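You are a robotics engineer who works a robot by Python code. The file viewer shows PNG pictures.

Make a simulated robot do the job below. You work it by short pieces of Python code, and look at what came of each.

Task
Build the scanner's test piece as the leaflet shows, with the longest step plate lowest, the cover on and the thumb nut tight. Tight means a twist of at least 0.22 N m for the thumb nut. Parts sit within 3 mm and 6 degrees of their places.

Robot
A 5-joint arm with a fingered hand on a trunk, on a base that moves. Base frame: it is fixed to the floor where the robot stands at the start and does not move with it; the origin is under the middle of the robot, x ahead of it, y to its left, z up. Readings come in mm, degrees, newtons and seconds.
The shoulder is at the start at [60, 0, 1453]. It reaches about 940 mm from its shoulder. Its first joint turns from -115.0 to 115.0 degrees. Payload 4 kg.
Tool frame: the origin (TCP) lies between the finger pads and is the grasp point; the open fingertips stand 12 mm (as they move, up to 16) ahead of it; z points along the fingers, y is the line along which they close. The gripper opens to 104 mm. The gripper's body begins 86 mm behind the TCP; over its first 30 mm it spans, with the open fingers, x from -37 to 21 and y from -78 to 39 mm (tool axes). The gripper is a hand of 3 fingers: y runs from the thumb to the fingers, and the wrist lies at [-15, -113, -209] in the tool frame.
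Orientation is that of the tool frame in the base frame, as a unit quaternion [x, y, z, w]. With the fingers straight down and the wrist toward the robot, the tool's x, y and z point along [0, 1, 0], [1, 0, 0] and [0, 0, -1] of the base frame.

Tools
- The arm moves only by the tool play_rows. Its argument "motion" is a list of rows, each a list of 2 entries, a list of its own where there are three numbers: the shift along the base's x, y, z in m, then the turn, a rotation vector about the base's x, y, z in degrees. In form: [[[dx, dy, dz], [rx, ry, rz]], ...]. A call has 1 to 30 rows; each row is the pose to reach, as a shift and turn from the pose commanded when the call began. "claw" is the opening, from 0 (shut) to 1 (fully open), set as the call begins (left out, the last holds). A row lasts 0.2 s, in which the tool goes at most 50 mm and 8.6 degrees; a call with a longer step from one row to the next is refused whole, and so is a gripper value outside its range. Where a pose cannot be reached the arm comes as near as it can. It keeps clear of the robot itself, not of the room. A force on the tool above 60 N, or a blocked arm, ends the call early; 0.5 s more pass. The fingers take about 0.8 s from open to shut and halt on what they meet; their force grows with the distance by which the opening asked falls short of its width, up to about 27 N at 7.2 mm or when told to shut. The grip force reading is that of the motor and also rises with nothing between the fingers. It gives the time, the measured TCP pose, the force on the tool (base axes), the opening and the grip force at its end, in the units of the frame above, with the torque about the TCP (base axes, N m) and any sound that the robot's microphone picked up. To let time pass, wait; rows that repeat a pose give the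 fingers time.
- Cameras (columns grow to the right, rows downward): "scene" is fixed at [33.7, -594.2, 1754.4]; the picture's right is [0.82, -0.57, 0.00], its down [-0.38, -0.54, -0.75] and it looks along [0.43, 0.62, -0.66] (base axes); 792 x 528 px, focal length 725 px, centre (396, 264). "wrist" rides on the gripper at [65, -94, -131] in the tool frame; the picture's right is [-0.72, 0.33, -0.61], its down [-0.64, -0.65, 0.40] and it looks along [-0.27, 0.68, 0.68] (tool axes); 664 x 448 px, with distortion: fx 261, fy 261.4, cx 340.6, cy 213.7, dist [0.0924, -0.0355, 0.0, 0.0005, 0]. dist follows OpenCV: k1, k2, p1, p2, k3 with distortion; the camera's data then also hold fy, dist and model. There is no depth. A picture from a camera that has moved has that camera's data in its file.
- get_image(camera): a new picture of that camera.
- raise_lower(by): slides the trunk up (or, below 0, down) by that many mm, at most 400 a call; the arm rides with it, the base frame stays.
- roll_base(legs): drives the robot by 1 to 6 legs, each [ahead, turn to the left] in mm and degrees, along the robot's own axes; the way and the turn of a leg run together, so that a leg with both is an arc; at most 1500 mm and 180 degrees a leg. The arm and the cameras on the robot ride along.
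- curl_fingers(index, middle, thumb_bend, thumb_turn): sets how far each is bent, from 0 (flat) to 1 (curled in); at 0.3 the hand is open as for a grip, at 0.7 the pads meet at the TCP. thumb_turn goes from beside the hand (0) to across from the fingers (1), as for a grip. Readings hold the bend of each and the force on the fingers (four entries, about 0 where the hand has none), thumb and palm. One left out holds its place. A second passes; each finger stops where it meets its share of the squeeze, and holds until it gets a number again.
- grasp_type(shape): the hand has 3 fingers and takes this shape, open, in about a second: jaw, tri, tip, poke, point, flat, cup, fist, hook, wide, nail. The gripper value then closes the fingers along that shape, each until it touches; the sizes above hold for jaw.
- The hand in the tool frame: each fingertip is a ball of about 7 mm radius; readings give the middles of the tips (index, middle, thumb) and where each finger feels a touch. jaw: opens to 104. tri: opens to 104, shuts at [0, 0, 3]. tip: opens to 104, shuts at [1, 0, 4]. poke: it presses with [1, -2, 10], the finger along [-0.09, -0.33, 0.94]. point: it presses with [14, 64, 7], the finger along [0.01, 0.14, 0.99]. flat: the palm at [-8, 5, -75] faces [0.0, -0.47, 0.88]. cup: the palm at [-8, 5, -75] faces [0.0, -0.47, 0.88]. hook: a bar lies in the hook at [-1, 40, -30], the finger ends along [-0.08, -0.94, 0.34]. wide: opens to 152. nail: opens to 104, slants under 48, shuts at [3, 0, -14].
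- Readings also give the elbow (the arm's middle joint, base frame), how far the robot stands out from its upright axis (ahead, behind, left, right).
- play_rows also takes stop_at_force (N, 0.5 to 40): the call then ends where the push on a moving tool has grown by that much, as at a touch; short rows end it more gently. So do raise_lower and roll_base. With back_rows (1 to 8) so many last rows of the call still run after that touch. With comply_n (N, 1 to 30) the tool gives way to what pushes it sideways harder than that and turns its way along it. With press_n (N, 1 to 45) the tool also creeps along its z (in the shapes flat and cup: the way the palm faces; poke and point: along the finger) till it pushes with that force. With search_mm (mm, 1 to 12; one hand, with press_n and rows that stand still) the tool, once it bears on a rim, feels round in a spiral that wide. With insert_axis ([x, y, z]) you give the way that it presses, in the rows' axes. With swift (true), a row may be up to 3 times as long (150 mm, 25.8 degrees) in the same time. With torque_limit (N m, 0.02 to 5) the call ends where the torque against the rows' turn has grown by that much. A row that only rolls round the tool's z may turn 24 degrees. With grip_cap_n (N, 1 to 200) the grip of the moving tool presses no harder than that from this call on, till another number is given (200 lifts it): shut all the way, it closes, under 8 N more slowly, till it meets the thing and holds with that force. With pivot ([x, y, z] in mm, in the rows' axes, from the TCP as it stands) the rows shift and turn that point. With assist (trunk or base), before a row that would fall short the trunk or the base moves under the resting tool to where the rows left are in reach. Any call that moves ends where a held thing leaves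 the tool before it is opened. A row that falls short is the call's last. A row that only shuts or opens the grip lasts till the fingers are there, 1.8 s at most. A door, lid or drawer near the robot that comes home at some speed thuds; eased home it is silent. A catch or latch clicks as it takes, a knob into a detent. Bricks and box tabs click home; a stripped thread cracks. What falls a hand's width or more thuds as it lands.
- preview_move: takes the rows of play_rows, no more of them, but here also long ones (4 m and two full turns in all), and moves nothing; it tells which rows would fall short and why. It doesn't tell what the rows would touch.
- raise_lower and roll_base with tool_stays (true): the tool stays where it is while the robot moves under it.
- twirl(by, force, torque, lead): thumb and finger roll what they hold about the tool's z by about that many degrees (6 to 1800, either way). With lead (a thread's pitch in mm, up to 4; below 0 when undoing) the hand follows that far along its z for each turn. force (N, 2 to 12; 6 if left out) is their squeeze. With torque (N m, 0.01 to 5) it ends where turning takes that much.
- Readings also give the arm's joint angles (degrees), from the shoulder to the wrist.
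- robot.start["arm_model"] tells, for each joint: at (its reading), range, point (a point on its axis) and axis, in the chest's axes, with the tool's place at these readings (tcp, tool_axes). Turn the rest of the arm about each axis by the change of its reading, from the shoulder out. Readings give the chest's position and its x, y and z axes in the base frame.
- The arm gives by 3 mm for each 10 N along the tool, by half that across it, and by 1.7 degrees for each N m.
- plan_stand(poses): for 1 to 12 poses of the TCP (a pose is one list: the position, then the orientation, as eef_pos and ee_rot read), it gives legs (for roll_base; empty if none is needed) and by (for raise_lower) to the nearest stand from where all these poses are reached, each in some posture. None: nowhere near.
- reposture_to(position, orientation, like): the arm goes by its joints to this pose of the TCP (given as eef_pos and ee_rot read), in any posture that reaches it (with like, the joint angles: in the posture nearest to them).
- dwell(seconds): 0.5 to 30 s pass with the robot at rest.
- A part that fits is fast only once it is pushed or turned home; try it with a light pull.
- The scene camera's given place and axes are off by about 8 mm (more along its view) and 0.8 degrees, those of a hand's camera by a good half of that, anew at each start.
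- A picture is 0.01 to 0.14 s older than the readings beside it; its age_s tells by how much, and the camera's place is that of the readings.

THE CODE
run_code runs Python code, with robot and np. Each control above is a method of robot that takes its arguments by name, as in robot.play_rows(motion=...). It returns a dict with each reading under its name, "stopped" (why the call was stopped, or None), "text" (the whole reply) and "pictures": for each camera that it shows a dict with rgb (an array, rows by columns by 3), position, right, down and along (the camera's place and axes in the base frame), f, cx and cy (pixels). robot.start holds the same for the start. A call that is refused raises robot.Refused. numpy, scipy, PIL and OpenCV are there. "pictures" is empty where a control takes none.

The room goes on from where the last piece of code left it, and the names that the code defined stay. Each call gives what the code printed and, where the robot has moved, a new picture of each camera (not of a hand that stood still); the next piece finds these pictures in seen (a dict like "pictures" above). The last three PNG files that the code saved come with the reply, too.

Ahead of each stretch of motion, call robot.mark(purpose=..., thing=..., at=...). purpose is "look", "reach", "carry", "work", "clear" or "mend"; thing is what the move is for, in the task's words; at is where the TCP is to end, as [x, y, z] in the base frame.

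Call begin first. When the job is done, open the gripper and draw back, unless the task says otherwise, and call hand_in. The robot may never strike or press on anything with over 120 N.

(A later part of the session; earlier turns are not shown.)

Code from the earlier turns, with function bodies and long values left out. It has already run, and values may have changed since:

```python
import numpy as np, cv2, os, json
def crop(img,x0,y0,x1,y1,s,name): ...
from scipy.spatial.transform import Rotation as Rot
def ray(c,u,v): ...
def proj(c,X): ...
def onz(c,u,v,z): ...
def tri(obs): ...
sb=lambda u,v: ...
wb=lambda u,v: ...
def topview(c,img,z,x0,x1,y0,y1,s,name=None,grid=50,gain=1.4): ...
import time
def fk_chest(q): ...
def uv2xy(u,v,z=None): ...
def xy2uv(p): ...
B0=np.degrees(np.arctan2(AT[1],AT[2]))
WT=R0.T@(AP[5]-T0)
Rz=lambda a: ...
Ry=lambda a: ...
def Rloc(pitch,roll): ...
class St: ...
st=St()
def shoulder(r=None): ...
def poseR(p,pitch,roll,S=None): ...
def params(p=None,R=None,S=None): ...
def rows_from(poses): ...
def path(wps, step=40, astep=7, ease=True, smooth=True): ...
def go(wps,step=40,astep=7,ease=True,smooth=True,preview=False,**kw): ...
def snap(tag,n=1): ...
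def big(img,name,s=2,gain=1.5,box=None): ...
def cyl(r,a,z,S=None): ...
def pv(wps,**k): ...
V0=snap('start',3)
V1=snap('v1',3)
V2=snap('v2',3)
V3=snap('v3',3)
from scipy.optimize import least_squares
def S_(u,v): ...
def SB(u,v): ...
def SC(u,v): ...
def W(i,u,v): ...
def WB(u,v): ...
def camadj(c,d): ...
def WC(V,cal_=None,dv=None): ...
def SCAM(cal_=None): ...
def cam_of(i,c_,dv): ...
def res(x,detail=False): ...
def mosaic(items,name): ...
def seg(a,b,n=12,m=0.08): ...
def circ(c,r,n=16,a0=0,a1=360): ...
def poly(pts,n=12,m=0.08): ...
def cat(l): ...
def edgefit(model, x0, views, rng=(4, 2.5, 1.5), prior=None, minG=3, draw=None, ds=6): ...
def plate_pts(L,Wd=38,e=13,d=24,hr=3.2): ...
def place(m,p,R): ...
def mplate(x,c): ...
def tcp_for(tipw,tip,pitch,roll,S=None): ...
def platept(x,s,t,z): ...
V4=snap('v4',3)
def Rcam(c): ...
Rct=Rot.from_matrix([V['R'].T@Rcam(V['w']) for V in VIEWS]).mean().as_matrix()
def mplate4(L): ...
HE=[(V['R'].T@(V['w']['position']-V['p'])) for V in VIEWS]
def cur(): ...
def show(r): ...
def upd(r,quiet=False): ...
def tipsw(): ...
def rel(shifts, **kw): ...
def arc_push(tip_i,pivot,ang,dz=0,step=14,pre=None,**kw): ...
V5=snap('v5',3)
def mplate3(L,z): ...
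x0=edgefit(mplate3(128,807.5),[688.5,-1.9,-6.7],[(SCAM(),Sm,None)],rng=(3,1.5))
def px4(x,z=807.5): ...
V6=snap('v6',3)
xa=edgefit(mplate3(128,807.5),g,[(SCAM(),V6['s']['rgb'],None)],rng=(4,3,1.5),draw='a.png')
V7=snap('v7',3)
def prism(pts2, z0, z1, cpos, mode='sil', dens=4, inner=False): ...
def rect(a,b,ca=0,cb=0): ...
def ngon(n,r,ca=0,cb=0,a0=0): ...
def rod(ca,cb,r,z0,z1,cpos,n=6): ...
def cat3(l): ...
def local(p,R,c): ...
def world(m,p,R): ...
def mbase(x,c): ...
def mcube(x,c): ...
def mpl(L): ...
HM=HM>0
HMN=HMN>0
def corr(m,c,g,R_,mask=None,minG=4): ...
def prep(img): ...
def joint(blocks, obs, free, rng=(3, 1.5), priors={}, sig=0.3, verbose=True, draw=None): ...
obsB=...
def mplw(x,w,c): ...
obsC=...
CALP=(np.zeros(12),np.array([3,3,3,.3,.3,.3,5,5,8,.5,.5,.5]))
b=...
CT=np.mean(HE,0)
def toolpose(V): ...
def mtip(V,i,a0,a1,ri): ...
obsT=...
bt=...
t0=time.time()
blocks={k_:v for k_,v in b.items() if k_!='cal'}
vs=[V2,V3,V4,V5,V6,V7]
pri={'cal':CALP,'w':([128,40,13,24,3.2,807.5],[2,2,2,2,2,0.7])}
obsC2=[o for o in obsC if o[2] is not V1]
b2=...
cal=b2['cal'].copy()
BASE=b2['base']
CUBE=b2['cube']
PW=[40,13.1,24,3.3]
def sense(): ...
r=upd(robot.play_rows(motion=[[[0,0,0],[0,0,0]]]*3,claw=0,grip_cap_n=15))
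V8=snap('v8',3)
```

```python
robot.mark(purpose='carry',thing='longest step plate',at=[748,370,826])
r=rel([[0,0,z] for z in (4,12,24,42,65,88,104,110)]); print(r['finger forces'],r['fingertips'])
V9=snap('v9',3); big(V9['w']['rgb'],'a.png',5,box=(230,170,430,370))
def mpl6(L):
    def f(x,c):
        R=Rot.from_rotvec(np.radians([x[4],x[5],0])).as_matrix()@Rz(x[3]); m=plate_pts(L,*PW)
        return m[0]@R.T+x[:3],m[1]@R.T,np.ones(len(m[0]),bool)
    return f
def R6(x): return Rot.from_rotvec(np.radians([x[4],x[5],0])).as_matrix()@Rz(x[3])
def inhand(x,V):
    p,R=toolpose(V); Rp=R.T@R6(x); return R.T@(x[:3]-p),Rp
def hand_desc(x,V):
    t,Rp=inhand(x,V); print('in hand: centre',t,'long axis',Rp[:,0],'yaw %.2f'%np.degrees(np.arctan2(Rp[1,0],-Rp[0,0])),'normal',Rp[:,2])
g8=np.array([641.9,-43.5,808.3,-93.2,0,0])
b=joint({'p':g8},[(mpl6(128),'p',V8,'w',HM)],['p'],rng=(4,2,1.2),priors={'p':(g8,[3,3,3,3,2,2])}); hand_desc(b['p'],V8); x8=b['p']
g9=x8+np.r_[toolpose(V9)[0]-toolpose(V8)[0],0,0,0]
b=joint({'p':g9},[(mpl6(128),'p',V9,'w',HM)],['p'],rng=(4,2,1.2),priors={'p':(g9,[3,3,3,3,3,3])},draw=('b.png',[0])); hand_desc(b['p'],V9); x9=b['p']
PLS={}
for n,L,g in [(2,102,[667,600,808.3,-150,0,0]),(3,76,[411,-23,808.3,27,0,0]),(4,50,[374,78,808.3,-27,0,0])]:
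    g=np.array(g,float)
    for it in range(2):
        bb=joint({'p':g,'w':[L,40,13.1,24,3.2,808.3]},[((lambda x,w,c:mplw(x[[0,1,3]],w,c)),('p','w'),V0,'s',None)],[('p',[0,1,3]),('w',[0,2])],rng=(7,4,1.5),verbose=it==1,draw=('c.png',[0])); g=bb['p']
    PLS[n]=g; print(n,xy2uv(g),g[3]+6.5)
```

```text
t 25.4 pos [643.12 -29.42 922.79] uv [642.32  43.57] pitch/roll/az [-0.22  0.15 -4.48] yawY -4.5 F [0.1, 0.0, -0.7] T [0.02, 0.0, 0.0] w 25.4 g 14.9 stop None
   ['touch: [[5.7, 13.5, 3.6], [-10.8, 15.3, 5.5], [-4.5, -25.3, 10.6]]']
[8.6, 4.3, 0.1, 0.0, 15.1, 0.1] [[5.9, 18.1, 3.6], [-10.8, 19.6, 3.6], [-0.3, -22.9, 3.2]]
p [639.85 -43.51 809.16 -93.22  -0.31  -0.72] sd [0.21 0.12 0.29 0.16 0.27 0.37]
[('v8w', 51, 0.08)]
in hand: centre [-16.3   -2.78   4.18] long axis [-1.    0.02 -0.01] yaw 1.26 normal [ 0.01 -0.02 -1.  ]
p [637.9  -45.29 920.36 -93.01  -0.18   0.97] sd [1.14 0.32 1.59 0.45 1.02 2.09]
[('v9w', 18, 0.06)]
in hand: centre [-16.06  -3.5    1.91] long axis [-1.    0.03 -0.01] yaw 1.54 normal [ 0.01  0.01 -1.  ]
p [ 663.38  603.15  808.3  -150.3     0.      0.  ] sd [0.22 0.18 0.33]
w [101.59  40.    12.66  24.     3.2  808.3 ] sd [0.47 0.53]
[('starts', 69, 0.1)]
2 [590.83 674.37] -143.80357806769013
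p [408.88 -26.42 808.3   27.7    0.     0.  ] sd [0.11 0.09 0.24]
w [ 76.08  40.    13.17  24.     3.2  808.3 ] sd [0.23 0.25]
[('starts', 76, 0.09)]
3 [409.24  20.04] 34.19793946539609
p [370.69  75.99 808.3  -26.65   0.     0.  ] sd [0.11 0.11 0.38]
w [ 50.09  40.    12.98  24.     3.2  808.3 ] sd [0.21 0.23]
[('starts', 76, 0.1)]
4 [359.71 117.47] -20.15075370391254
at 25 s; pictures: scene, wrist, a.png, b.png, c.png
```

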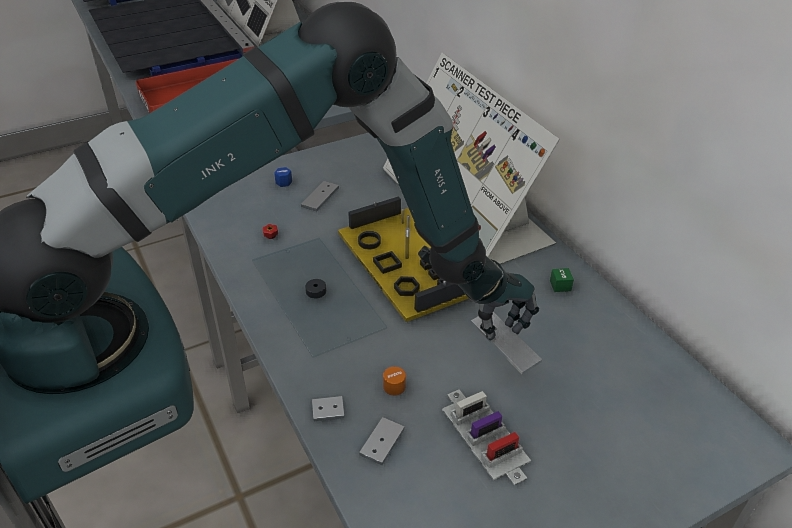

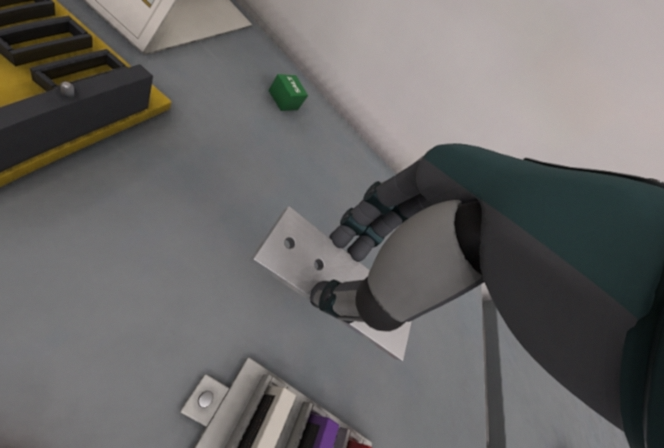

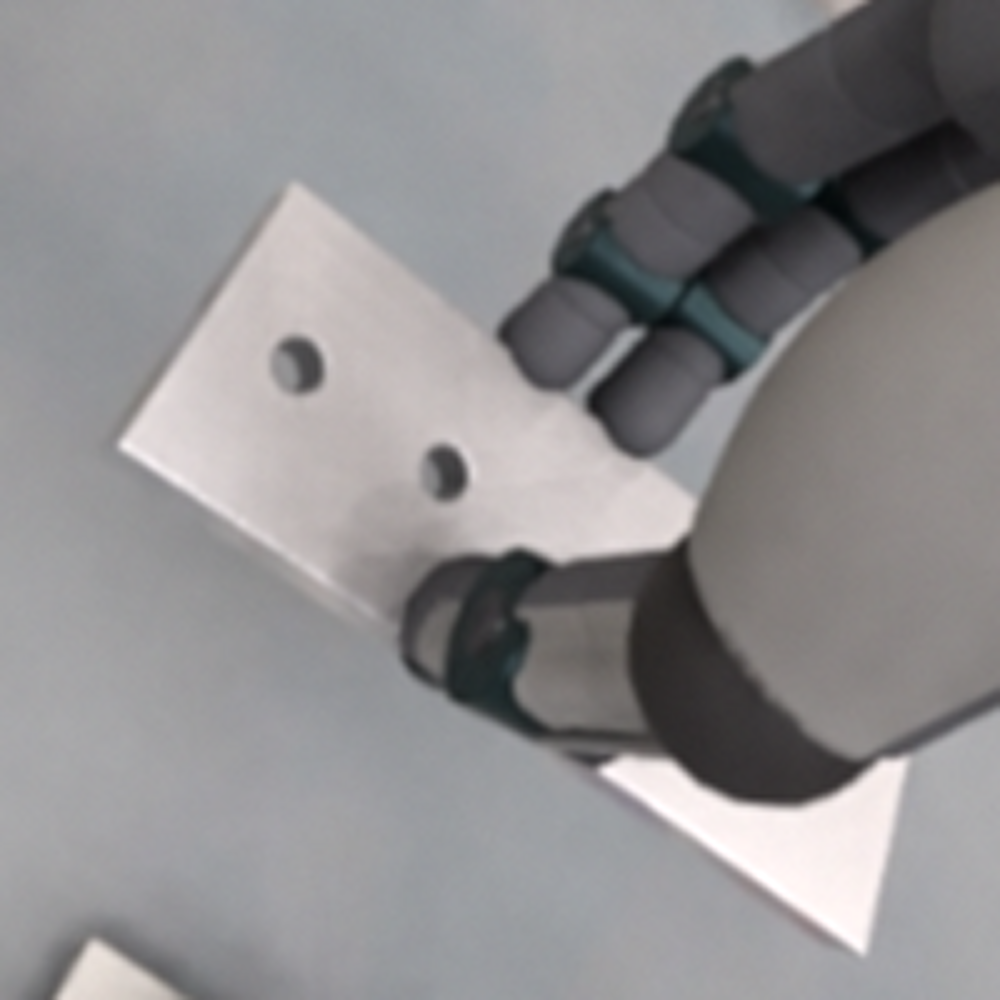

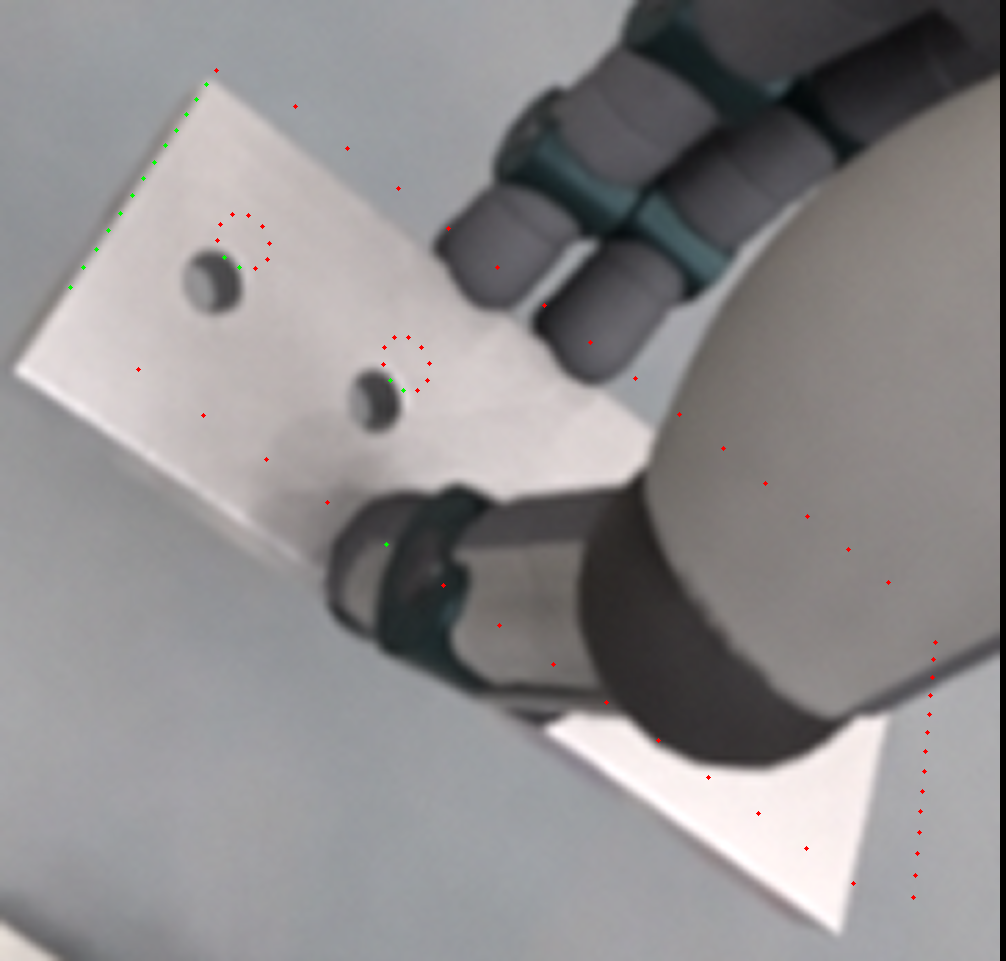

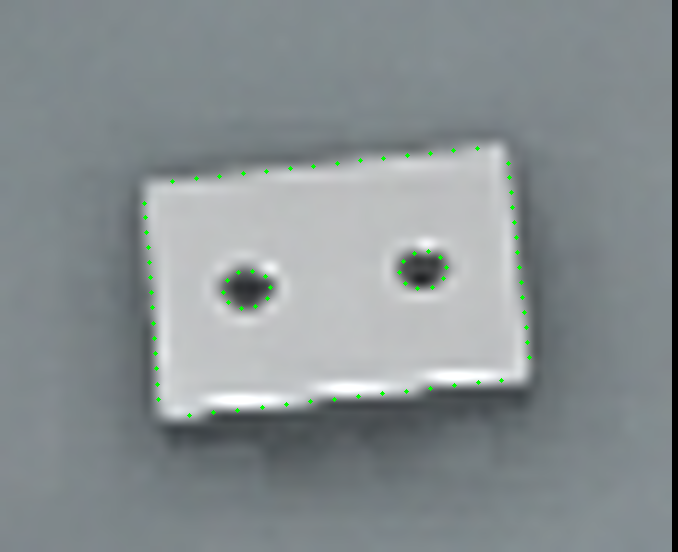

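```python
robot.mark(purpose='mend',thing='longest step plate',at=[643,-29,818])
r=rel([[0,0,-z] for z in (6,20,42,64,82,93,98,101,103)]); print(r['finger forces'],r['fingertips'])
V10=snap('v10',1); big(V10['w']['rgb'],'a.png',5,box=(230,170,430,370))
```

```text
t 27.7 pos [643.61 -29.32 819.18] uv [642.79  43.72] pitch/roll/az [-0.3   0.11 -4.5 ] yawY -4.5 F [0.5, 0.4, -1.2] T [0.01, 0.02, 0.01] w 25.7 g 15.0 stop None
   ['touch: [[5.5, 14.0, 4.9], [-11.6, 14.9, 5.3], [-5.0, -24.8, 11.0]]']
[8.3, 4.4, 0.0, 0.0, 14.2, 0.0] [[5.9, 18.1, 3.6], [-10.8, 19.6, 3.6], [-0.3, -22.9, 3.2]]
at 28 s; pictures: scene, wrist, a.png
```

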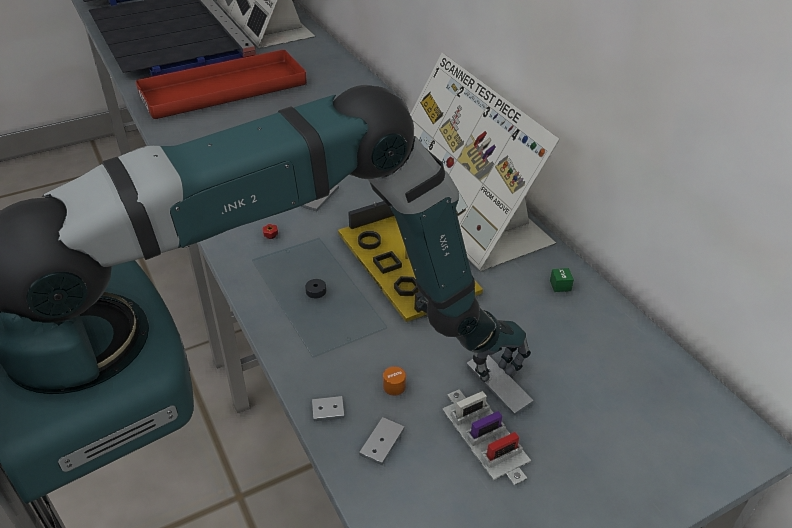

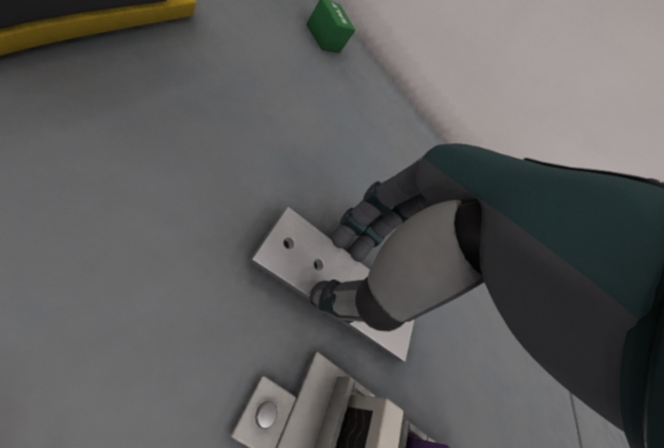

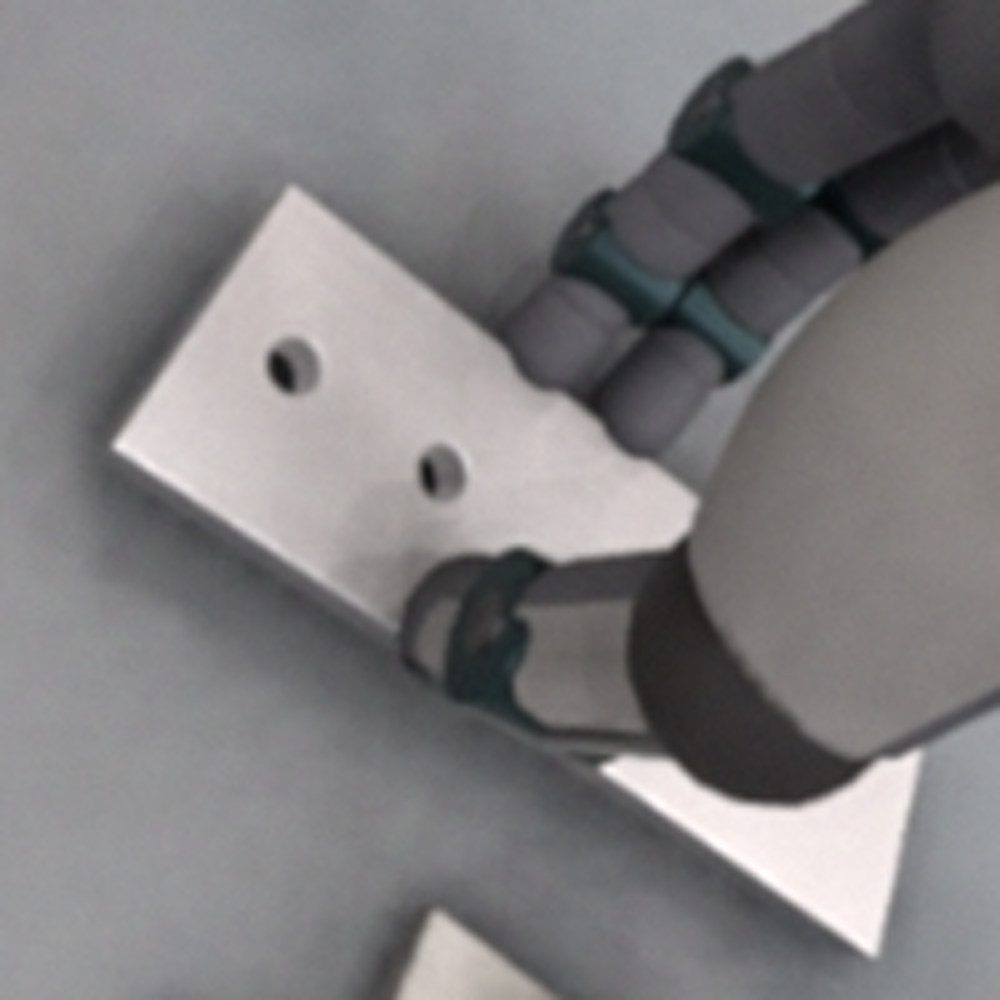

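```python
def pnp_plate(V,L,pix,g):
    # pix: dict of plate-frame points -> pixel
    c=WC(V); Pp=np.array(list(pix.keys()),float); q=np.array(list(pix.values()),float)
    so=least_squares(lambda x:np.r_[(proj(c,Pp@R6(x).T+x[:3])-q).ravel()/0.5,(x-g)/[10,10,10,10,8,8]],g); return so.x
cr=lambda u,v:(230+u/5,170+v/5)
g=x8+np.r_[toolpose(V10)[0]-toolpose(V8)[0],0,0,0]
g=pnp_plate(V10,128,{(-64,20,0):cr(291,185),(-64,-20,0):cr(112,445),(64,-20,0):cr(877,958),(-51,0,0):cr(293,366),(-27,0,0):cr(443,472)},g)
HG=np.zeros((448,664),np.uint8)
cv2.fillPoly(HG,[np.int32([[326,236],[350,192],[380,168],[430,140],[664,175],[664,448],[620,448],[540,375],[485,295],[410,322],[385,335],[350,326],[308,308],[306,288],[360,275],[366,266],[350,262]])],1); HG=HG>0
b=joint({'p':g},[(mpl6(128),'p',V10,'w',HG)],['p'],rng=(2.5,1.2),priors={'p':(g,[5,5,5,5,5,5])},draw=('b.png',[0])); hand_desc(b['p'],V10); x10=b['p']
print([ (x10[:3]+R6(x10)@[s,t,0]).round(1) for s in(-64,64) for t in(-20,20)])
g9=x10+np.r_[toolpose(V9)[0]-toolpose(V10)[0],0,0,0]
b=joint({'p':g9},[(mpl6(128),'p',V9,'w',HG)],['p'],rng=(3,2,1.2),priors={'p':(g9,[5,5,5,5,5,5])}); hand_desc(b['p'],V9)
```

```text
p [635.29 -45.39 811.91 -91.65   0.34  -8.88] sd [0.19 0.12 0.31 0.12 0.24 0.5 ]
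[('v10w', 56, 0.09)]
in hand: centre [-16.36  -6.5    7.1 ] long axis [-1.    0.05  0.01] yaw 2.89 normal [-0.01 -0.16 -0.99]
[array([617.3,  19.2, 809.5]), array([656.8,  18. , 815.7]), array([ 613.7, -108.8,  808.2]), array([ 653.2, -109.9,  814.3])]
p [635.06 -45.54 914.55 -91.46   2.04  -8.67] sd [0.2  0.13 0.33 0.13 0.24 0.51]
[('v9w', 55, 0.09)]
in hand: centre [-16.56  -6.28   7.73] long axis [-1.    0.06  0.04] yaw 3.27 normal [-0.04 -0.15 -0.99]
at 28 s; pictures: b.png
```

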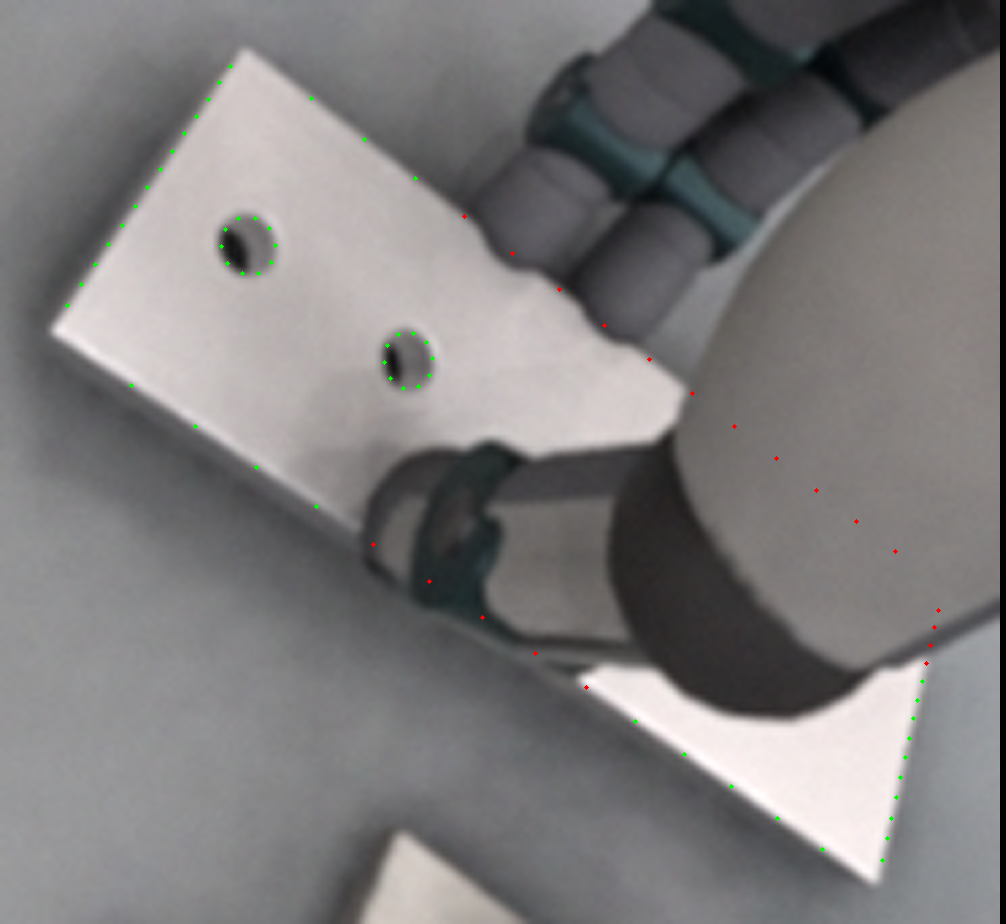

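```python
robot.mark(purpose='mend',thing='longest step plate',at=[678,-31,816])
tH,RH=inhand(x10,V10)
pe=np.array([678,-31.3,820.]); Re=poseR(pe,-8.5,0)[0]; print([(pe+Re@(tH+RH@[s,t,0])).round(1) for s in(-64,64) for t in(-20,20)])
r=go([([660,-30.3,823],-4,0),(pe+[0,0,-1],-8.5,0)],step=14,astep=4)
r=rel([[0,0,-z] for z in (1.2,2.4,3.4,4.4,5.4)],stop_at_force=2.0)
p0,_=cur()
r=upd(robot.play_rows(motion=[[[0,0,0],[0,0,0]]],claw=0.5))
V11=snap('v11',1)
g=np.r_[toolpose(V11)[0]+toolpose(V11)[1]@tH,-91.5,0,0]; g[2]=808.3
b=joint({'p':g},[(mpl6(128),'p',V11,'w',HM),(mpl6(128),'p',V11,'s',None)],[('p',[0,1,2,3])],rng=(6,3,1.2),priors={'p':(g,[5,5,1,5,5,5])},draw=('b.png',[0,1])); x11=b['p']
```

```text
[array([651.1,  17.5, 814.6]), array([691. ,  16.4, 815.1]), array([ 647.6, -110.5,  812.8]), array([ 687.6, -111.6,  813.3])]
t 28.8 pos [679.98 -30.46 818.99] uv [679.06  46.71] pitch/roll/az [-8.18 -0.02 -4.27] yawY -4.2 F [-0.8, -0.3, -0.6] T [-0.02, 0.01, -0.02] w 25.7 g 15.4 stop None
   ['touch: [[5.7, 13.9, 5.5], [-10.8, 15.5, 4.8], [-5.3, -25.3, 11.0]]']
t 30.0 pos [678.08 -29.67 814.95] uv [677.08  47.28] pitch/roll/az [-8.18 -0.07 -4.2 ] yawY -4.1 F [0.2, 0.2, 0.5] T [-0.03, 0.05, -0.02] w 25.7 g 15.0 stop None
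   ['touch: [[5.6, 13.5, 5.2], [-10.6, 14.9, 5.0], [-4.7, -24.2, 11.8]]']
t 31.5 pos [678.84 -29.12 815.77] uv [677.77  47.91] pitch/roll/az [-7.66  0.1  -4.12] yawY -4.2 F [-0.5, -0.8, 5.9] T [0.0, -0.23, -0.01] w 55.5 g 0.1 stop None
   ['mean force: [-0.77, 0.13, 4.11]', 'touch: [[10.0, 39.6, 11.5], [-6.4, 35.1, 12.0], -]']
p [668.64 -45.72 808.36 -91.85   0.     0.  ] sd [0.09 0.05 0.1  0.09]
[('v11w', 54, 0.1), ('v11s', 66, 0.2)]
at 32 s; pictures: scene, wrist, b.png
```

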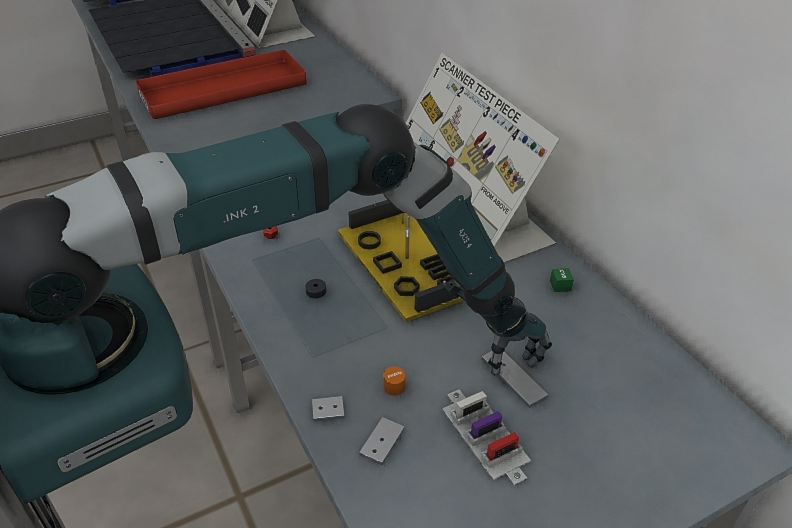

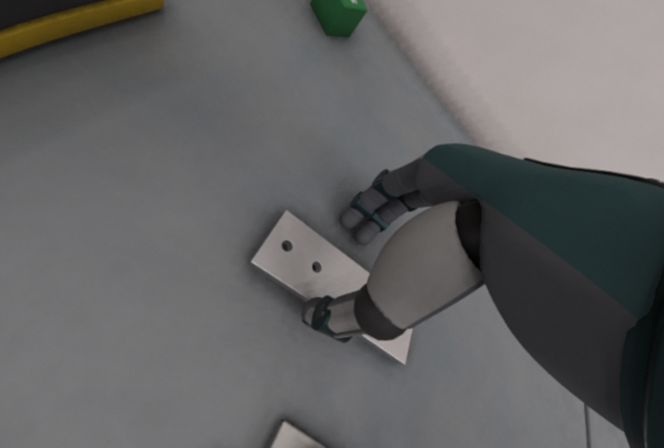

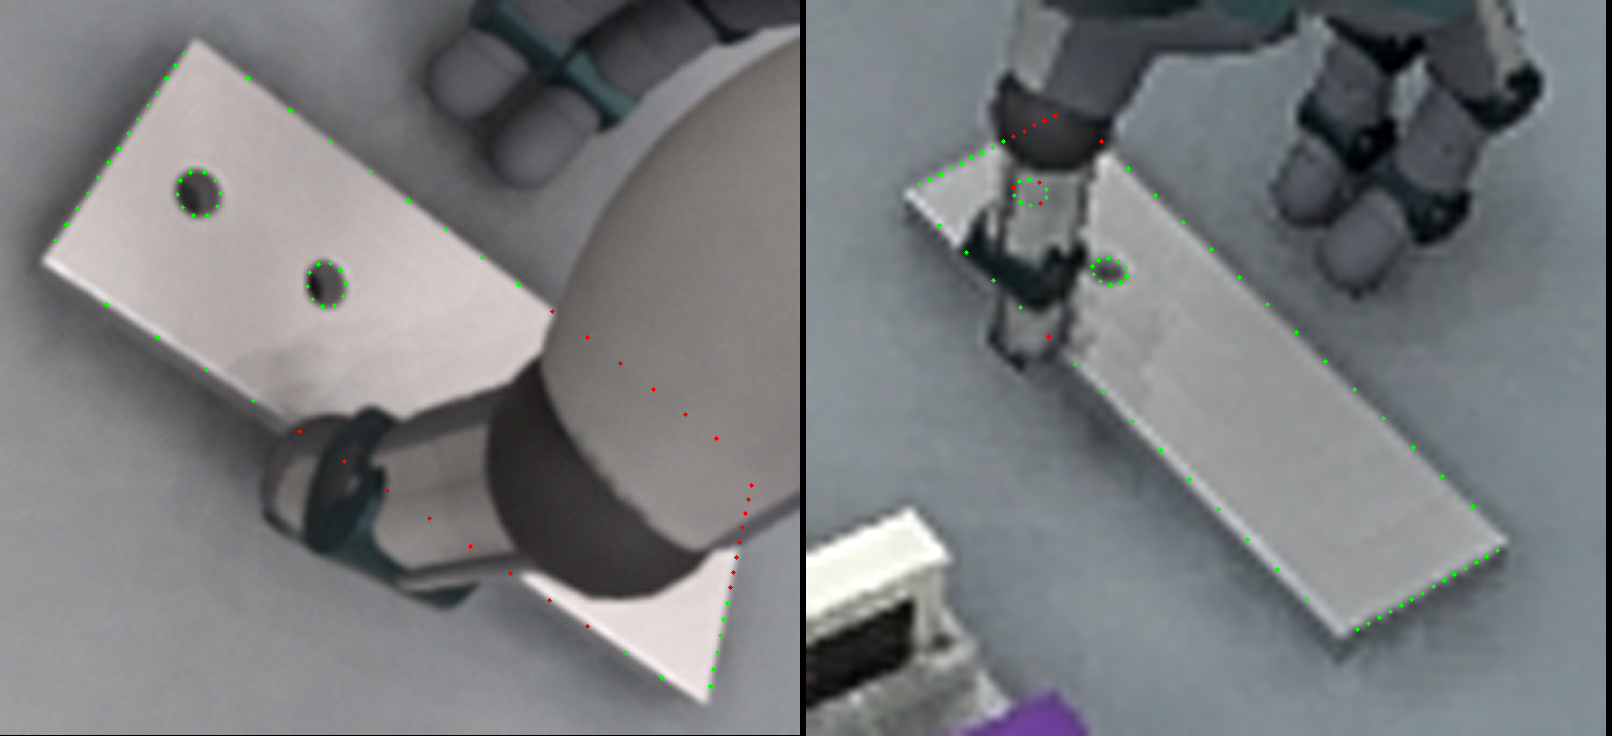

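```python
robot.mark(purpose='mend',thing='longest step plate',at=[668.6,-46.6,808])
r=go([([675,-35,823],-4,0),([668.6,-46.6,825],0,0)],step=12,astep=4)
r=upd(robot.grasp_type(shape='nail'),True)
r=upd(robot.play_rows(motion=[[[0,0,0],[0,0,0]]],claw=0.46)); print(r['fingertips'],tipsw())
V12=snap('v12',3); mosaic([(V12['s']['rgb'],(455,305,565,415),8,2),(V12['w']['rgb'],(250,170,420,380),4,1.6)],'a.png')
```

```text
t 32.7 pos [667.36 -48.28 822.07] uv [668.54  27.58] pitch/roll/az [-0.71 -0.45 -5.93] yawY -5.6 F [-0.3, -0.4, 0.3] T [0.03, -0.01, -0.02] w 52.6 g 0.0 stop None
t 34.9 pos [667.6  -48.38 822.13] uv [668.79  27.51] pitch/roll/az [-0.79 -0.47 -5.92] yawY -5.6 F [1.3, 0.0, -0.5] T [0.0, -0.01, -0.02] w 49.1 g 0.0 stop None
   ['mean force: [-0.25, -0.34, -0.07]']
[[0.7, 30.9, -13.9], [-9.5, -4.4, -47.3], [1.5, -32.4, -13.7]] [[698.62 -50.64 835.6 ]
 [662.97 -57.14 869.55]
 [635.71 -43.63 836.27]]
at 35 s; pictures: scene, wrist, a.png
```

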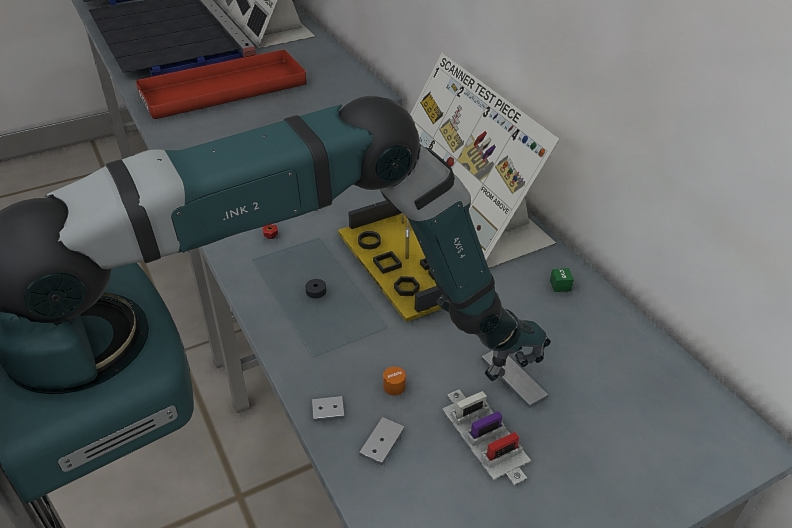

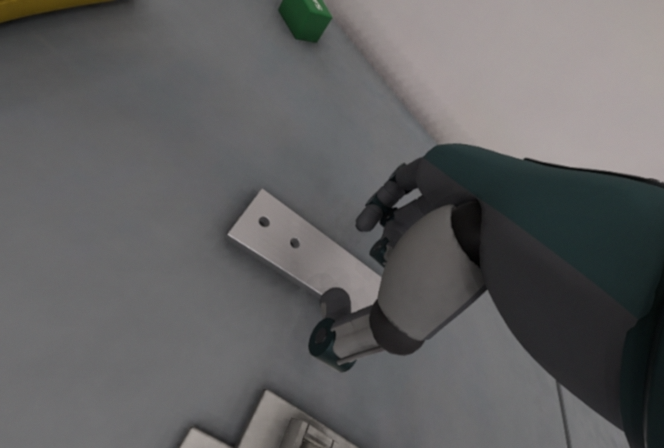

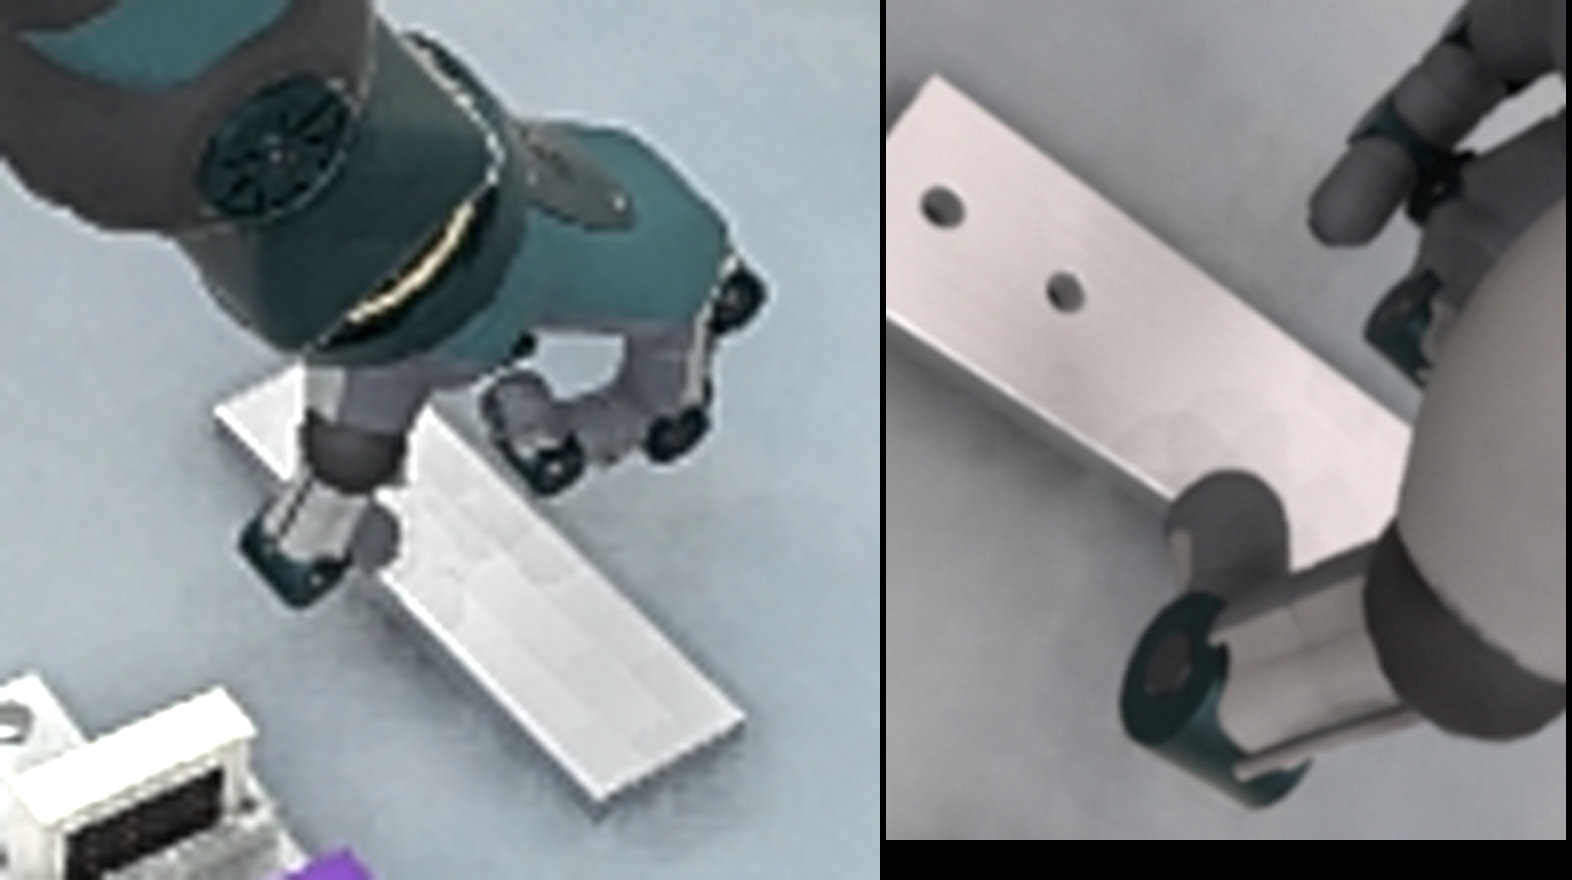

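```python
def line(p_end,zs,pitch=0,roll=0,**kw):
    # descend to the heights zs above the point p_end (x,y)
    return upd(robot.play_rows(motion=rows_from([(np.r_[p_end[:2],z],poseR(np.r_[p_end[:2],z],pitch,roll)[0]) for z in zs]),**kw))
robot.mark(purpose='reach',thing='longest step plate',at=[669,-46.6,797])
r=line([669.2,-46.6],[816,809,804,801,799.5,798,796.6,795.2,793.8,792.4,791],stop_at_force=2.5); print(r['finger forces'],r['fingertips'],tipsw())
V13=snap('v13',1); big(V13['w']['rgb'],'a.png',5,box=(230,170,430,370))
```

```text
t 37.9 pos [670.81 -46.16 793.81] uv [671.72  30.07] pitch/roll/az [-0.    0.12 -5.78] yawY -5.9 F [0.2, -0.2, 1.3] T [0.02, 0.02, -0.02] w 48.0 g 0.0 stop stopped in row 11: the force on the tool changed by as much as was asked; the commanded pose now lies on the row's line, as far along as the tool got
   ['touch: [-, -, [-2.3, -26.5, -6.2]]', "stopped in row 11: the force on the tool changed by as much as was asked; the commanded pose now lies on the row's line, as far along as the tool got"]
[0.0, 0.0, 0.1, 0.1, 0.9, 0.0] [[0.7, 30.9, -13.9], [-9.5, -4.4, -47.3], [1.5, -32.4, -13.7]] [[701.62 -48.65 807.71]
 [665.45 -55.24 841.09]
 [638.73 -41.38 807.51]]
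at 38 s; pictures: scene, wrist, a.png
```

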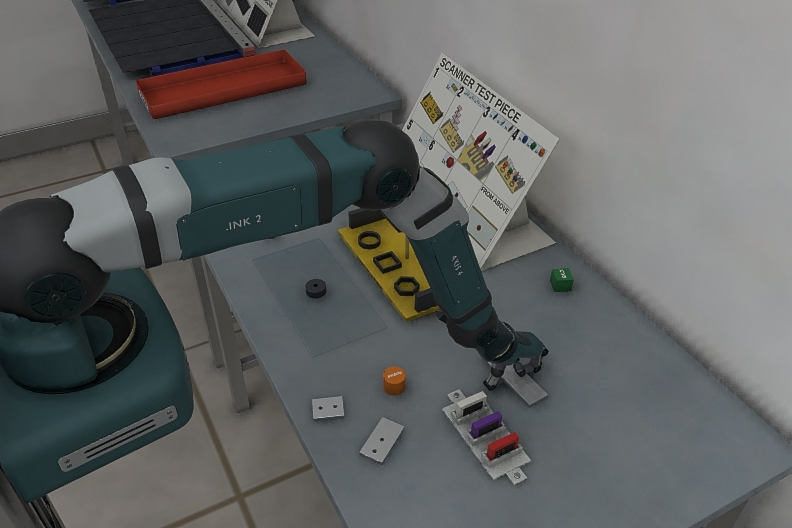

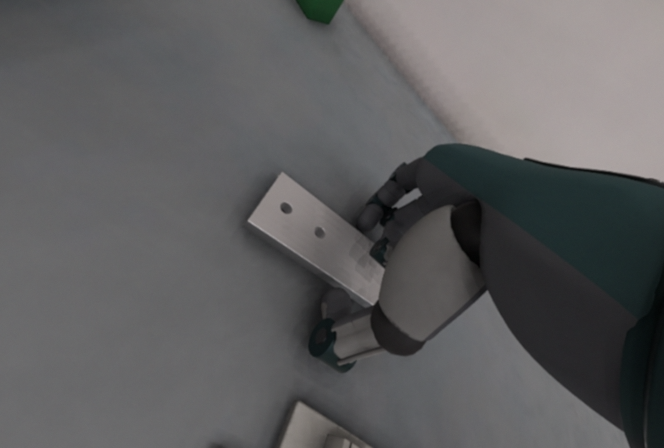

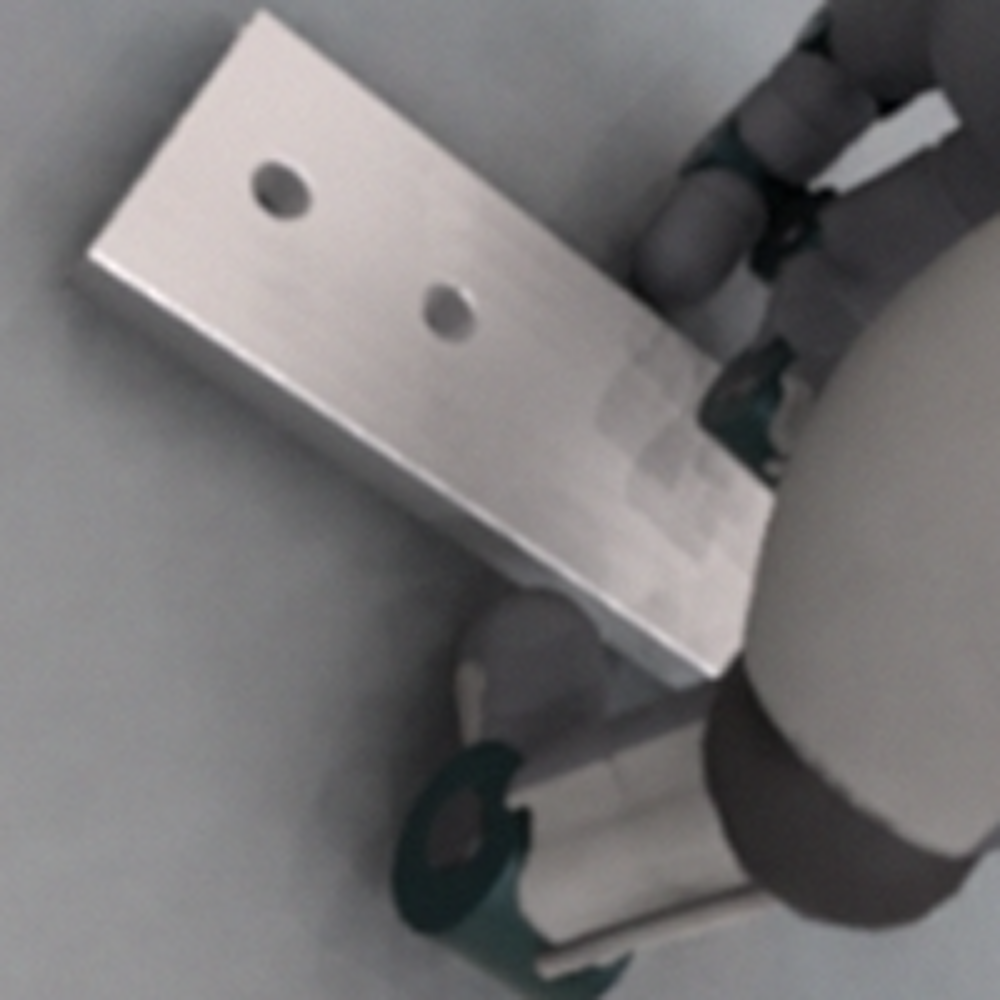

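```python
r=upd(robot.play_rows(motion=[[[0,0,0],[0,0,0]]]*2,claw=0,grip_cap_n=10,press_n=3)); print(r['finger forces'],r['fingertips'])
V14=snap('v14',1)
robot.mark(purpose='carry',thing='longest step plate',at=[748,355,808])
r=rel([[0,0,z] for z in (4,11,18)]); print(r['finger forces'],r['fingertips'])
V15=snap('v15',3); mosaic([(V14['w']['rgb'],(230,150,430,370),4,1.5),(V15['w']['rgb'],(230,150,430,370),4,1.5)],'a.png')
```

```text
t 39.6 pos [669.3  -46.39 793.22] uv [670.25  29.68] pitch/roll/az [ 0.16  0.15 -5.79] yawY -5.9 F [-0.5, -0.2, 3.5] T [0.0, -0.07, 0.03] w 35.8 g 9.9 stop None
   ['mean force: [-0.51, -0.52, 3.35]', 'touch: [[-0.3, 19.6, -11.1], -, [0.1, -21.1, -12.2]]']
[12.0, 0.0, 0.0, 0.0, 11.2, 0.0] [[1.7, 24.2, -13.6], [-8.1, -2.6, -56.2], [1.9, -25.9, -14.7]]
t 40.6 pos [669.09 -45.9  809.62] uv [669.98  30.14] pitch/roll/az [ 0.07  0.2  -5.76] yawY -5.9 F [0.2, -0.1, -1.0] T [-0.01, 0.02, 0.0] w 35.3 g 9.7 stop None
   ['touch: [[-0.1, 20.9, -11.6], -, [1.4, -19.5, -12.5]]']
[9.3, 0.0, 0.0, 0.0, 9.3, 0.0] [[1.7, 24.9, -14.0], [-9.0, -3.1, -59.0], [1.9, -25.9, -14.7]]
at 41 s; pictures: scene, wrist, a.png
```

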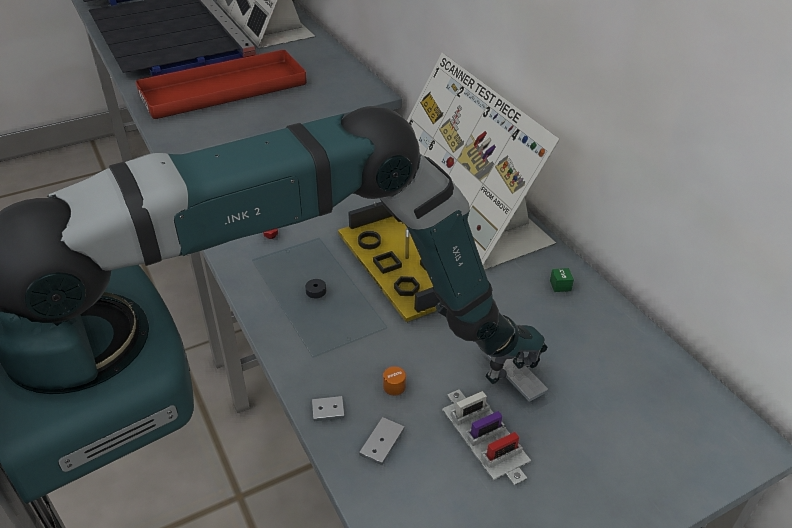

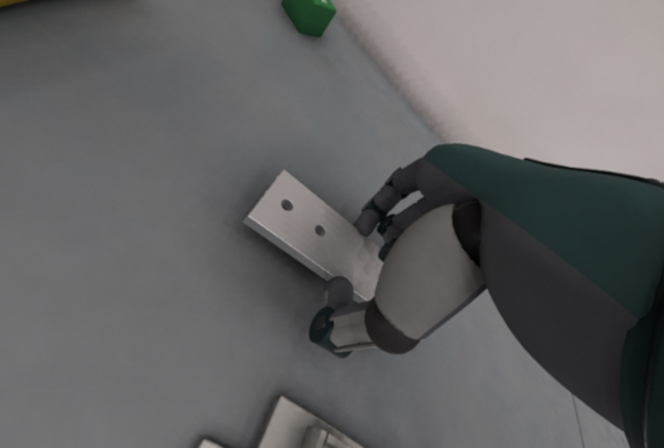

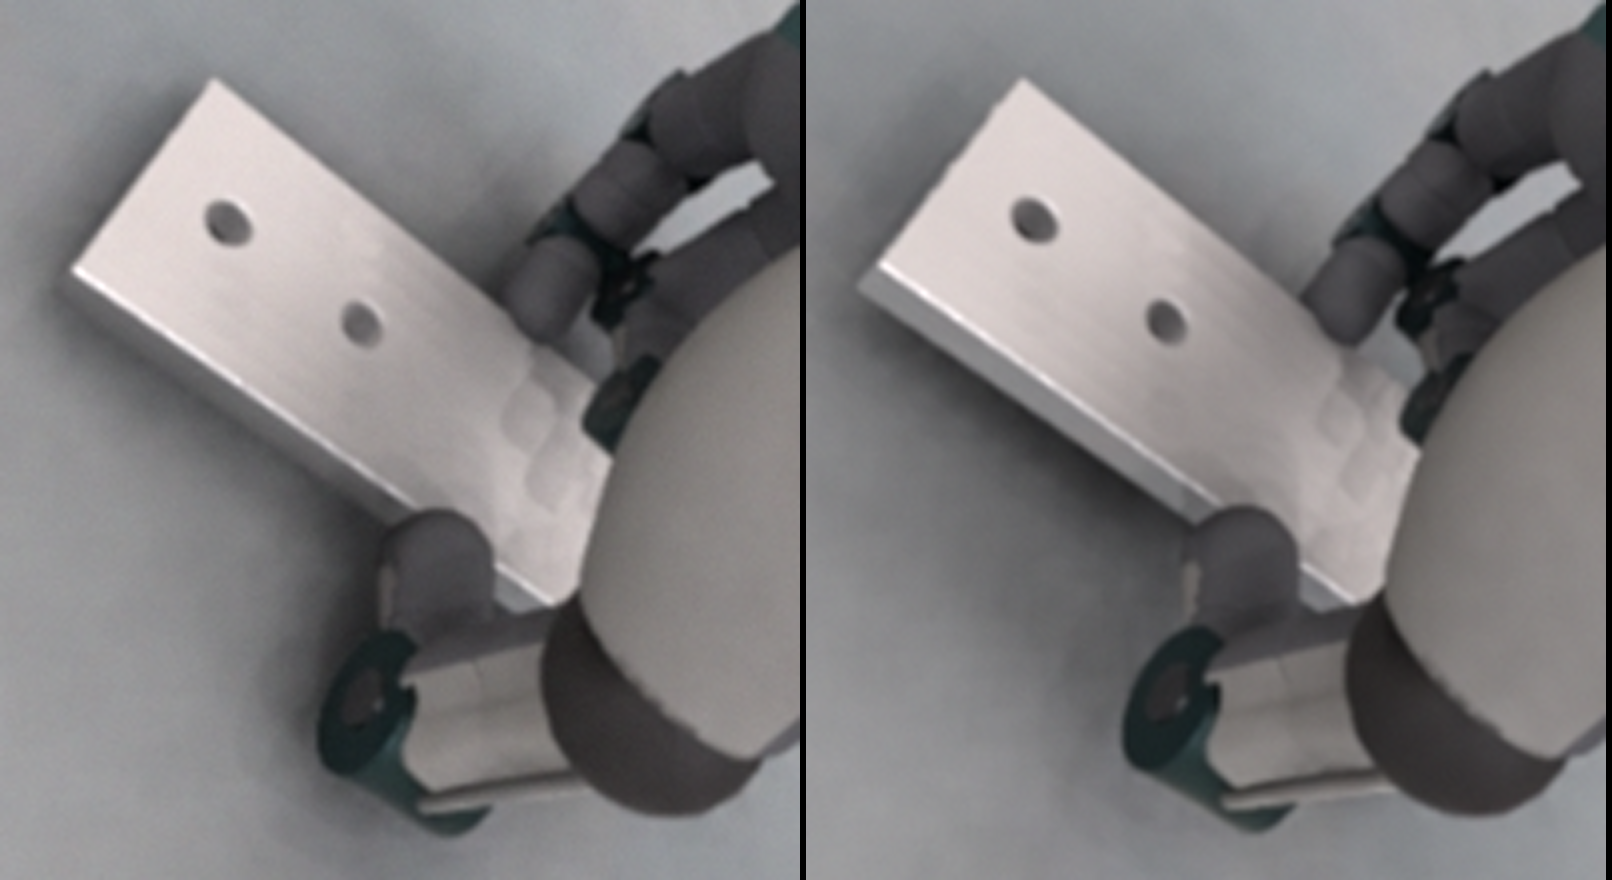

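```python
HN=np.zeros((448,664),np.uint8)
cv2.fillPoly(HN,[np.int32([[351,222],[375,175],[430,140],[664,175],[664,448],[620,448],[540,375],[485,295],[410,358],[345,362],[305,335],[320,280],[340,273],[358,285],[360,298],[370,296],[376,266],[372,242],[358,240]])],1); HN=HN>0
def mplt(L):
    # top outline, holes, and the lower rim of the side that faces the camera
    def f(x,c):
        R=R6(x); m=plate_pts(L,*PW); cp=R.T@(c['position']-x[:3]); l=[(m[0],m[1],np.ones(len(m[0]),bool))]
        for s in(1,-1): l.append(seg([-L/2,20*s,-x[6]],[L/2,20*s,-x[6]],14)+(np.full(14,cp[1]*s>50),))
        return world(cat3(l),x[:3],R)
    return f
g=np.r_[pnp_plate(V15,128,{(-64,20,0):(230+218/4,150+77/4),(-64,-20,0):(230+75/4,150+264/4),(-51,0,0):(230+229/4,150+220/4),(-27,0,0):(230+360/4,150+322/4)},np.array([668.6,-45.7,825,-94,0,0])),7]
b=joint({'p':g},[(mplt(128),'p',V15,'w',HN),(mpl6(128),'p',V15,'s',None)],['p'],rng=(2.5,1.2),priors={'p':(g,[5,5,5,5,3,3,1])},draw=('b.png',[0,1])); hand_desc(b['p'],V15); x15=b['p']
def drive(pose,legs,n=10):
    x,y,h=pose; out=[(x,y,h)]
    for d,t in legs:
        for i in range(n):
            hm=np.radians(h+t/n/2); x+=d/n*np.cos(hm); y+=d/n*np.sin(hm); h+=t/n; out.append((x,y,h))
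    return np.array(out)
def basepose():
    c=st.r['chest position'];a=st.r['chest axes'][0]; r_=st.r['robot x, y, heading']
    return np.array([(c[0]+r_[0])/2,(c[1]+r_[1])/2,np.degrees(np.arctan2(a[1],a[0]))])
print(basepose(),st.r['robot x, y, heading'])
for us in (130,145,160):
    S=uv2xy(us,441,1326); p3=np.r_[PLS[3][:2],795]
    for ro in (172,-172):
        R,a=poseR(p3,-2*B0,ro,S); W_=p3+R@WT
        print(us,ro,'az',round(a+6.5,1),'yaw(-y)',round(np.degrees(np.arctan2(-R[1,1],-R[0,1]))+6.5,1),'z',R[:,2],'wrist dist',np.linalg.norm(W_-S).round())
```

```text
p [667.45 -44.95 823.99 -93.46  -0.31  -0.68   7.52] sd [0.16 0.05 0.2  0.17 0.23 0.27 0.17]
[('v15w', 52, 0.06), ('v15s', 40, 0.16)]
in hand: centre [  0.98  -1.26 -14.15] long axis [-1.    0.04 -0.01] yaw 2.52 normal [ 0.01 -0.01 -1.  ]
[ 1.15 -0.85  0.01] [0.9, -1.9, 0.1]
130 172 az -55.3 yaw(-y) -48.9 z [ 0.07  0.04 -1.  ] wrist dist 696.0
130 -172 az -54.2 yaw(-y) -60.6 z [-0.08 -0.04 -1.  ] wrist dist 699.0
145 172 az -56.7 yaw(-y) -50.3 z [ 0.07  0.04 -1.  ] wrist dist 688.0
145 -172 az -55.6 yaw(-y) -62.0 z [-0.08 -0.04 -1.  ] wrist dist 692.0
160 172 az -58.2 yaw(-y) -51.8 z [ 0.07  0.04 -1.  ] wrist dist 681.0
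160 -172 az -57.0 yaw(-y) -63.4 z [-0.08 -0.03 -1.  ] wrist dist 685.0
at 41 s; pictures: b.png
```

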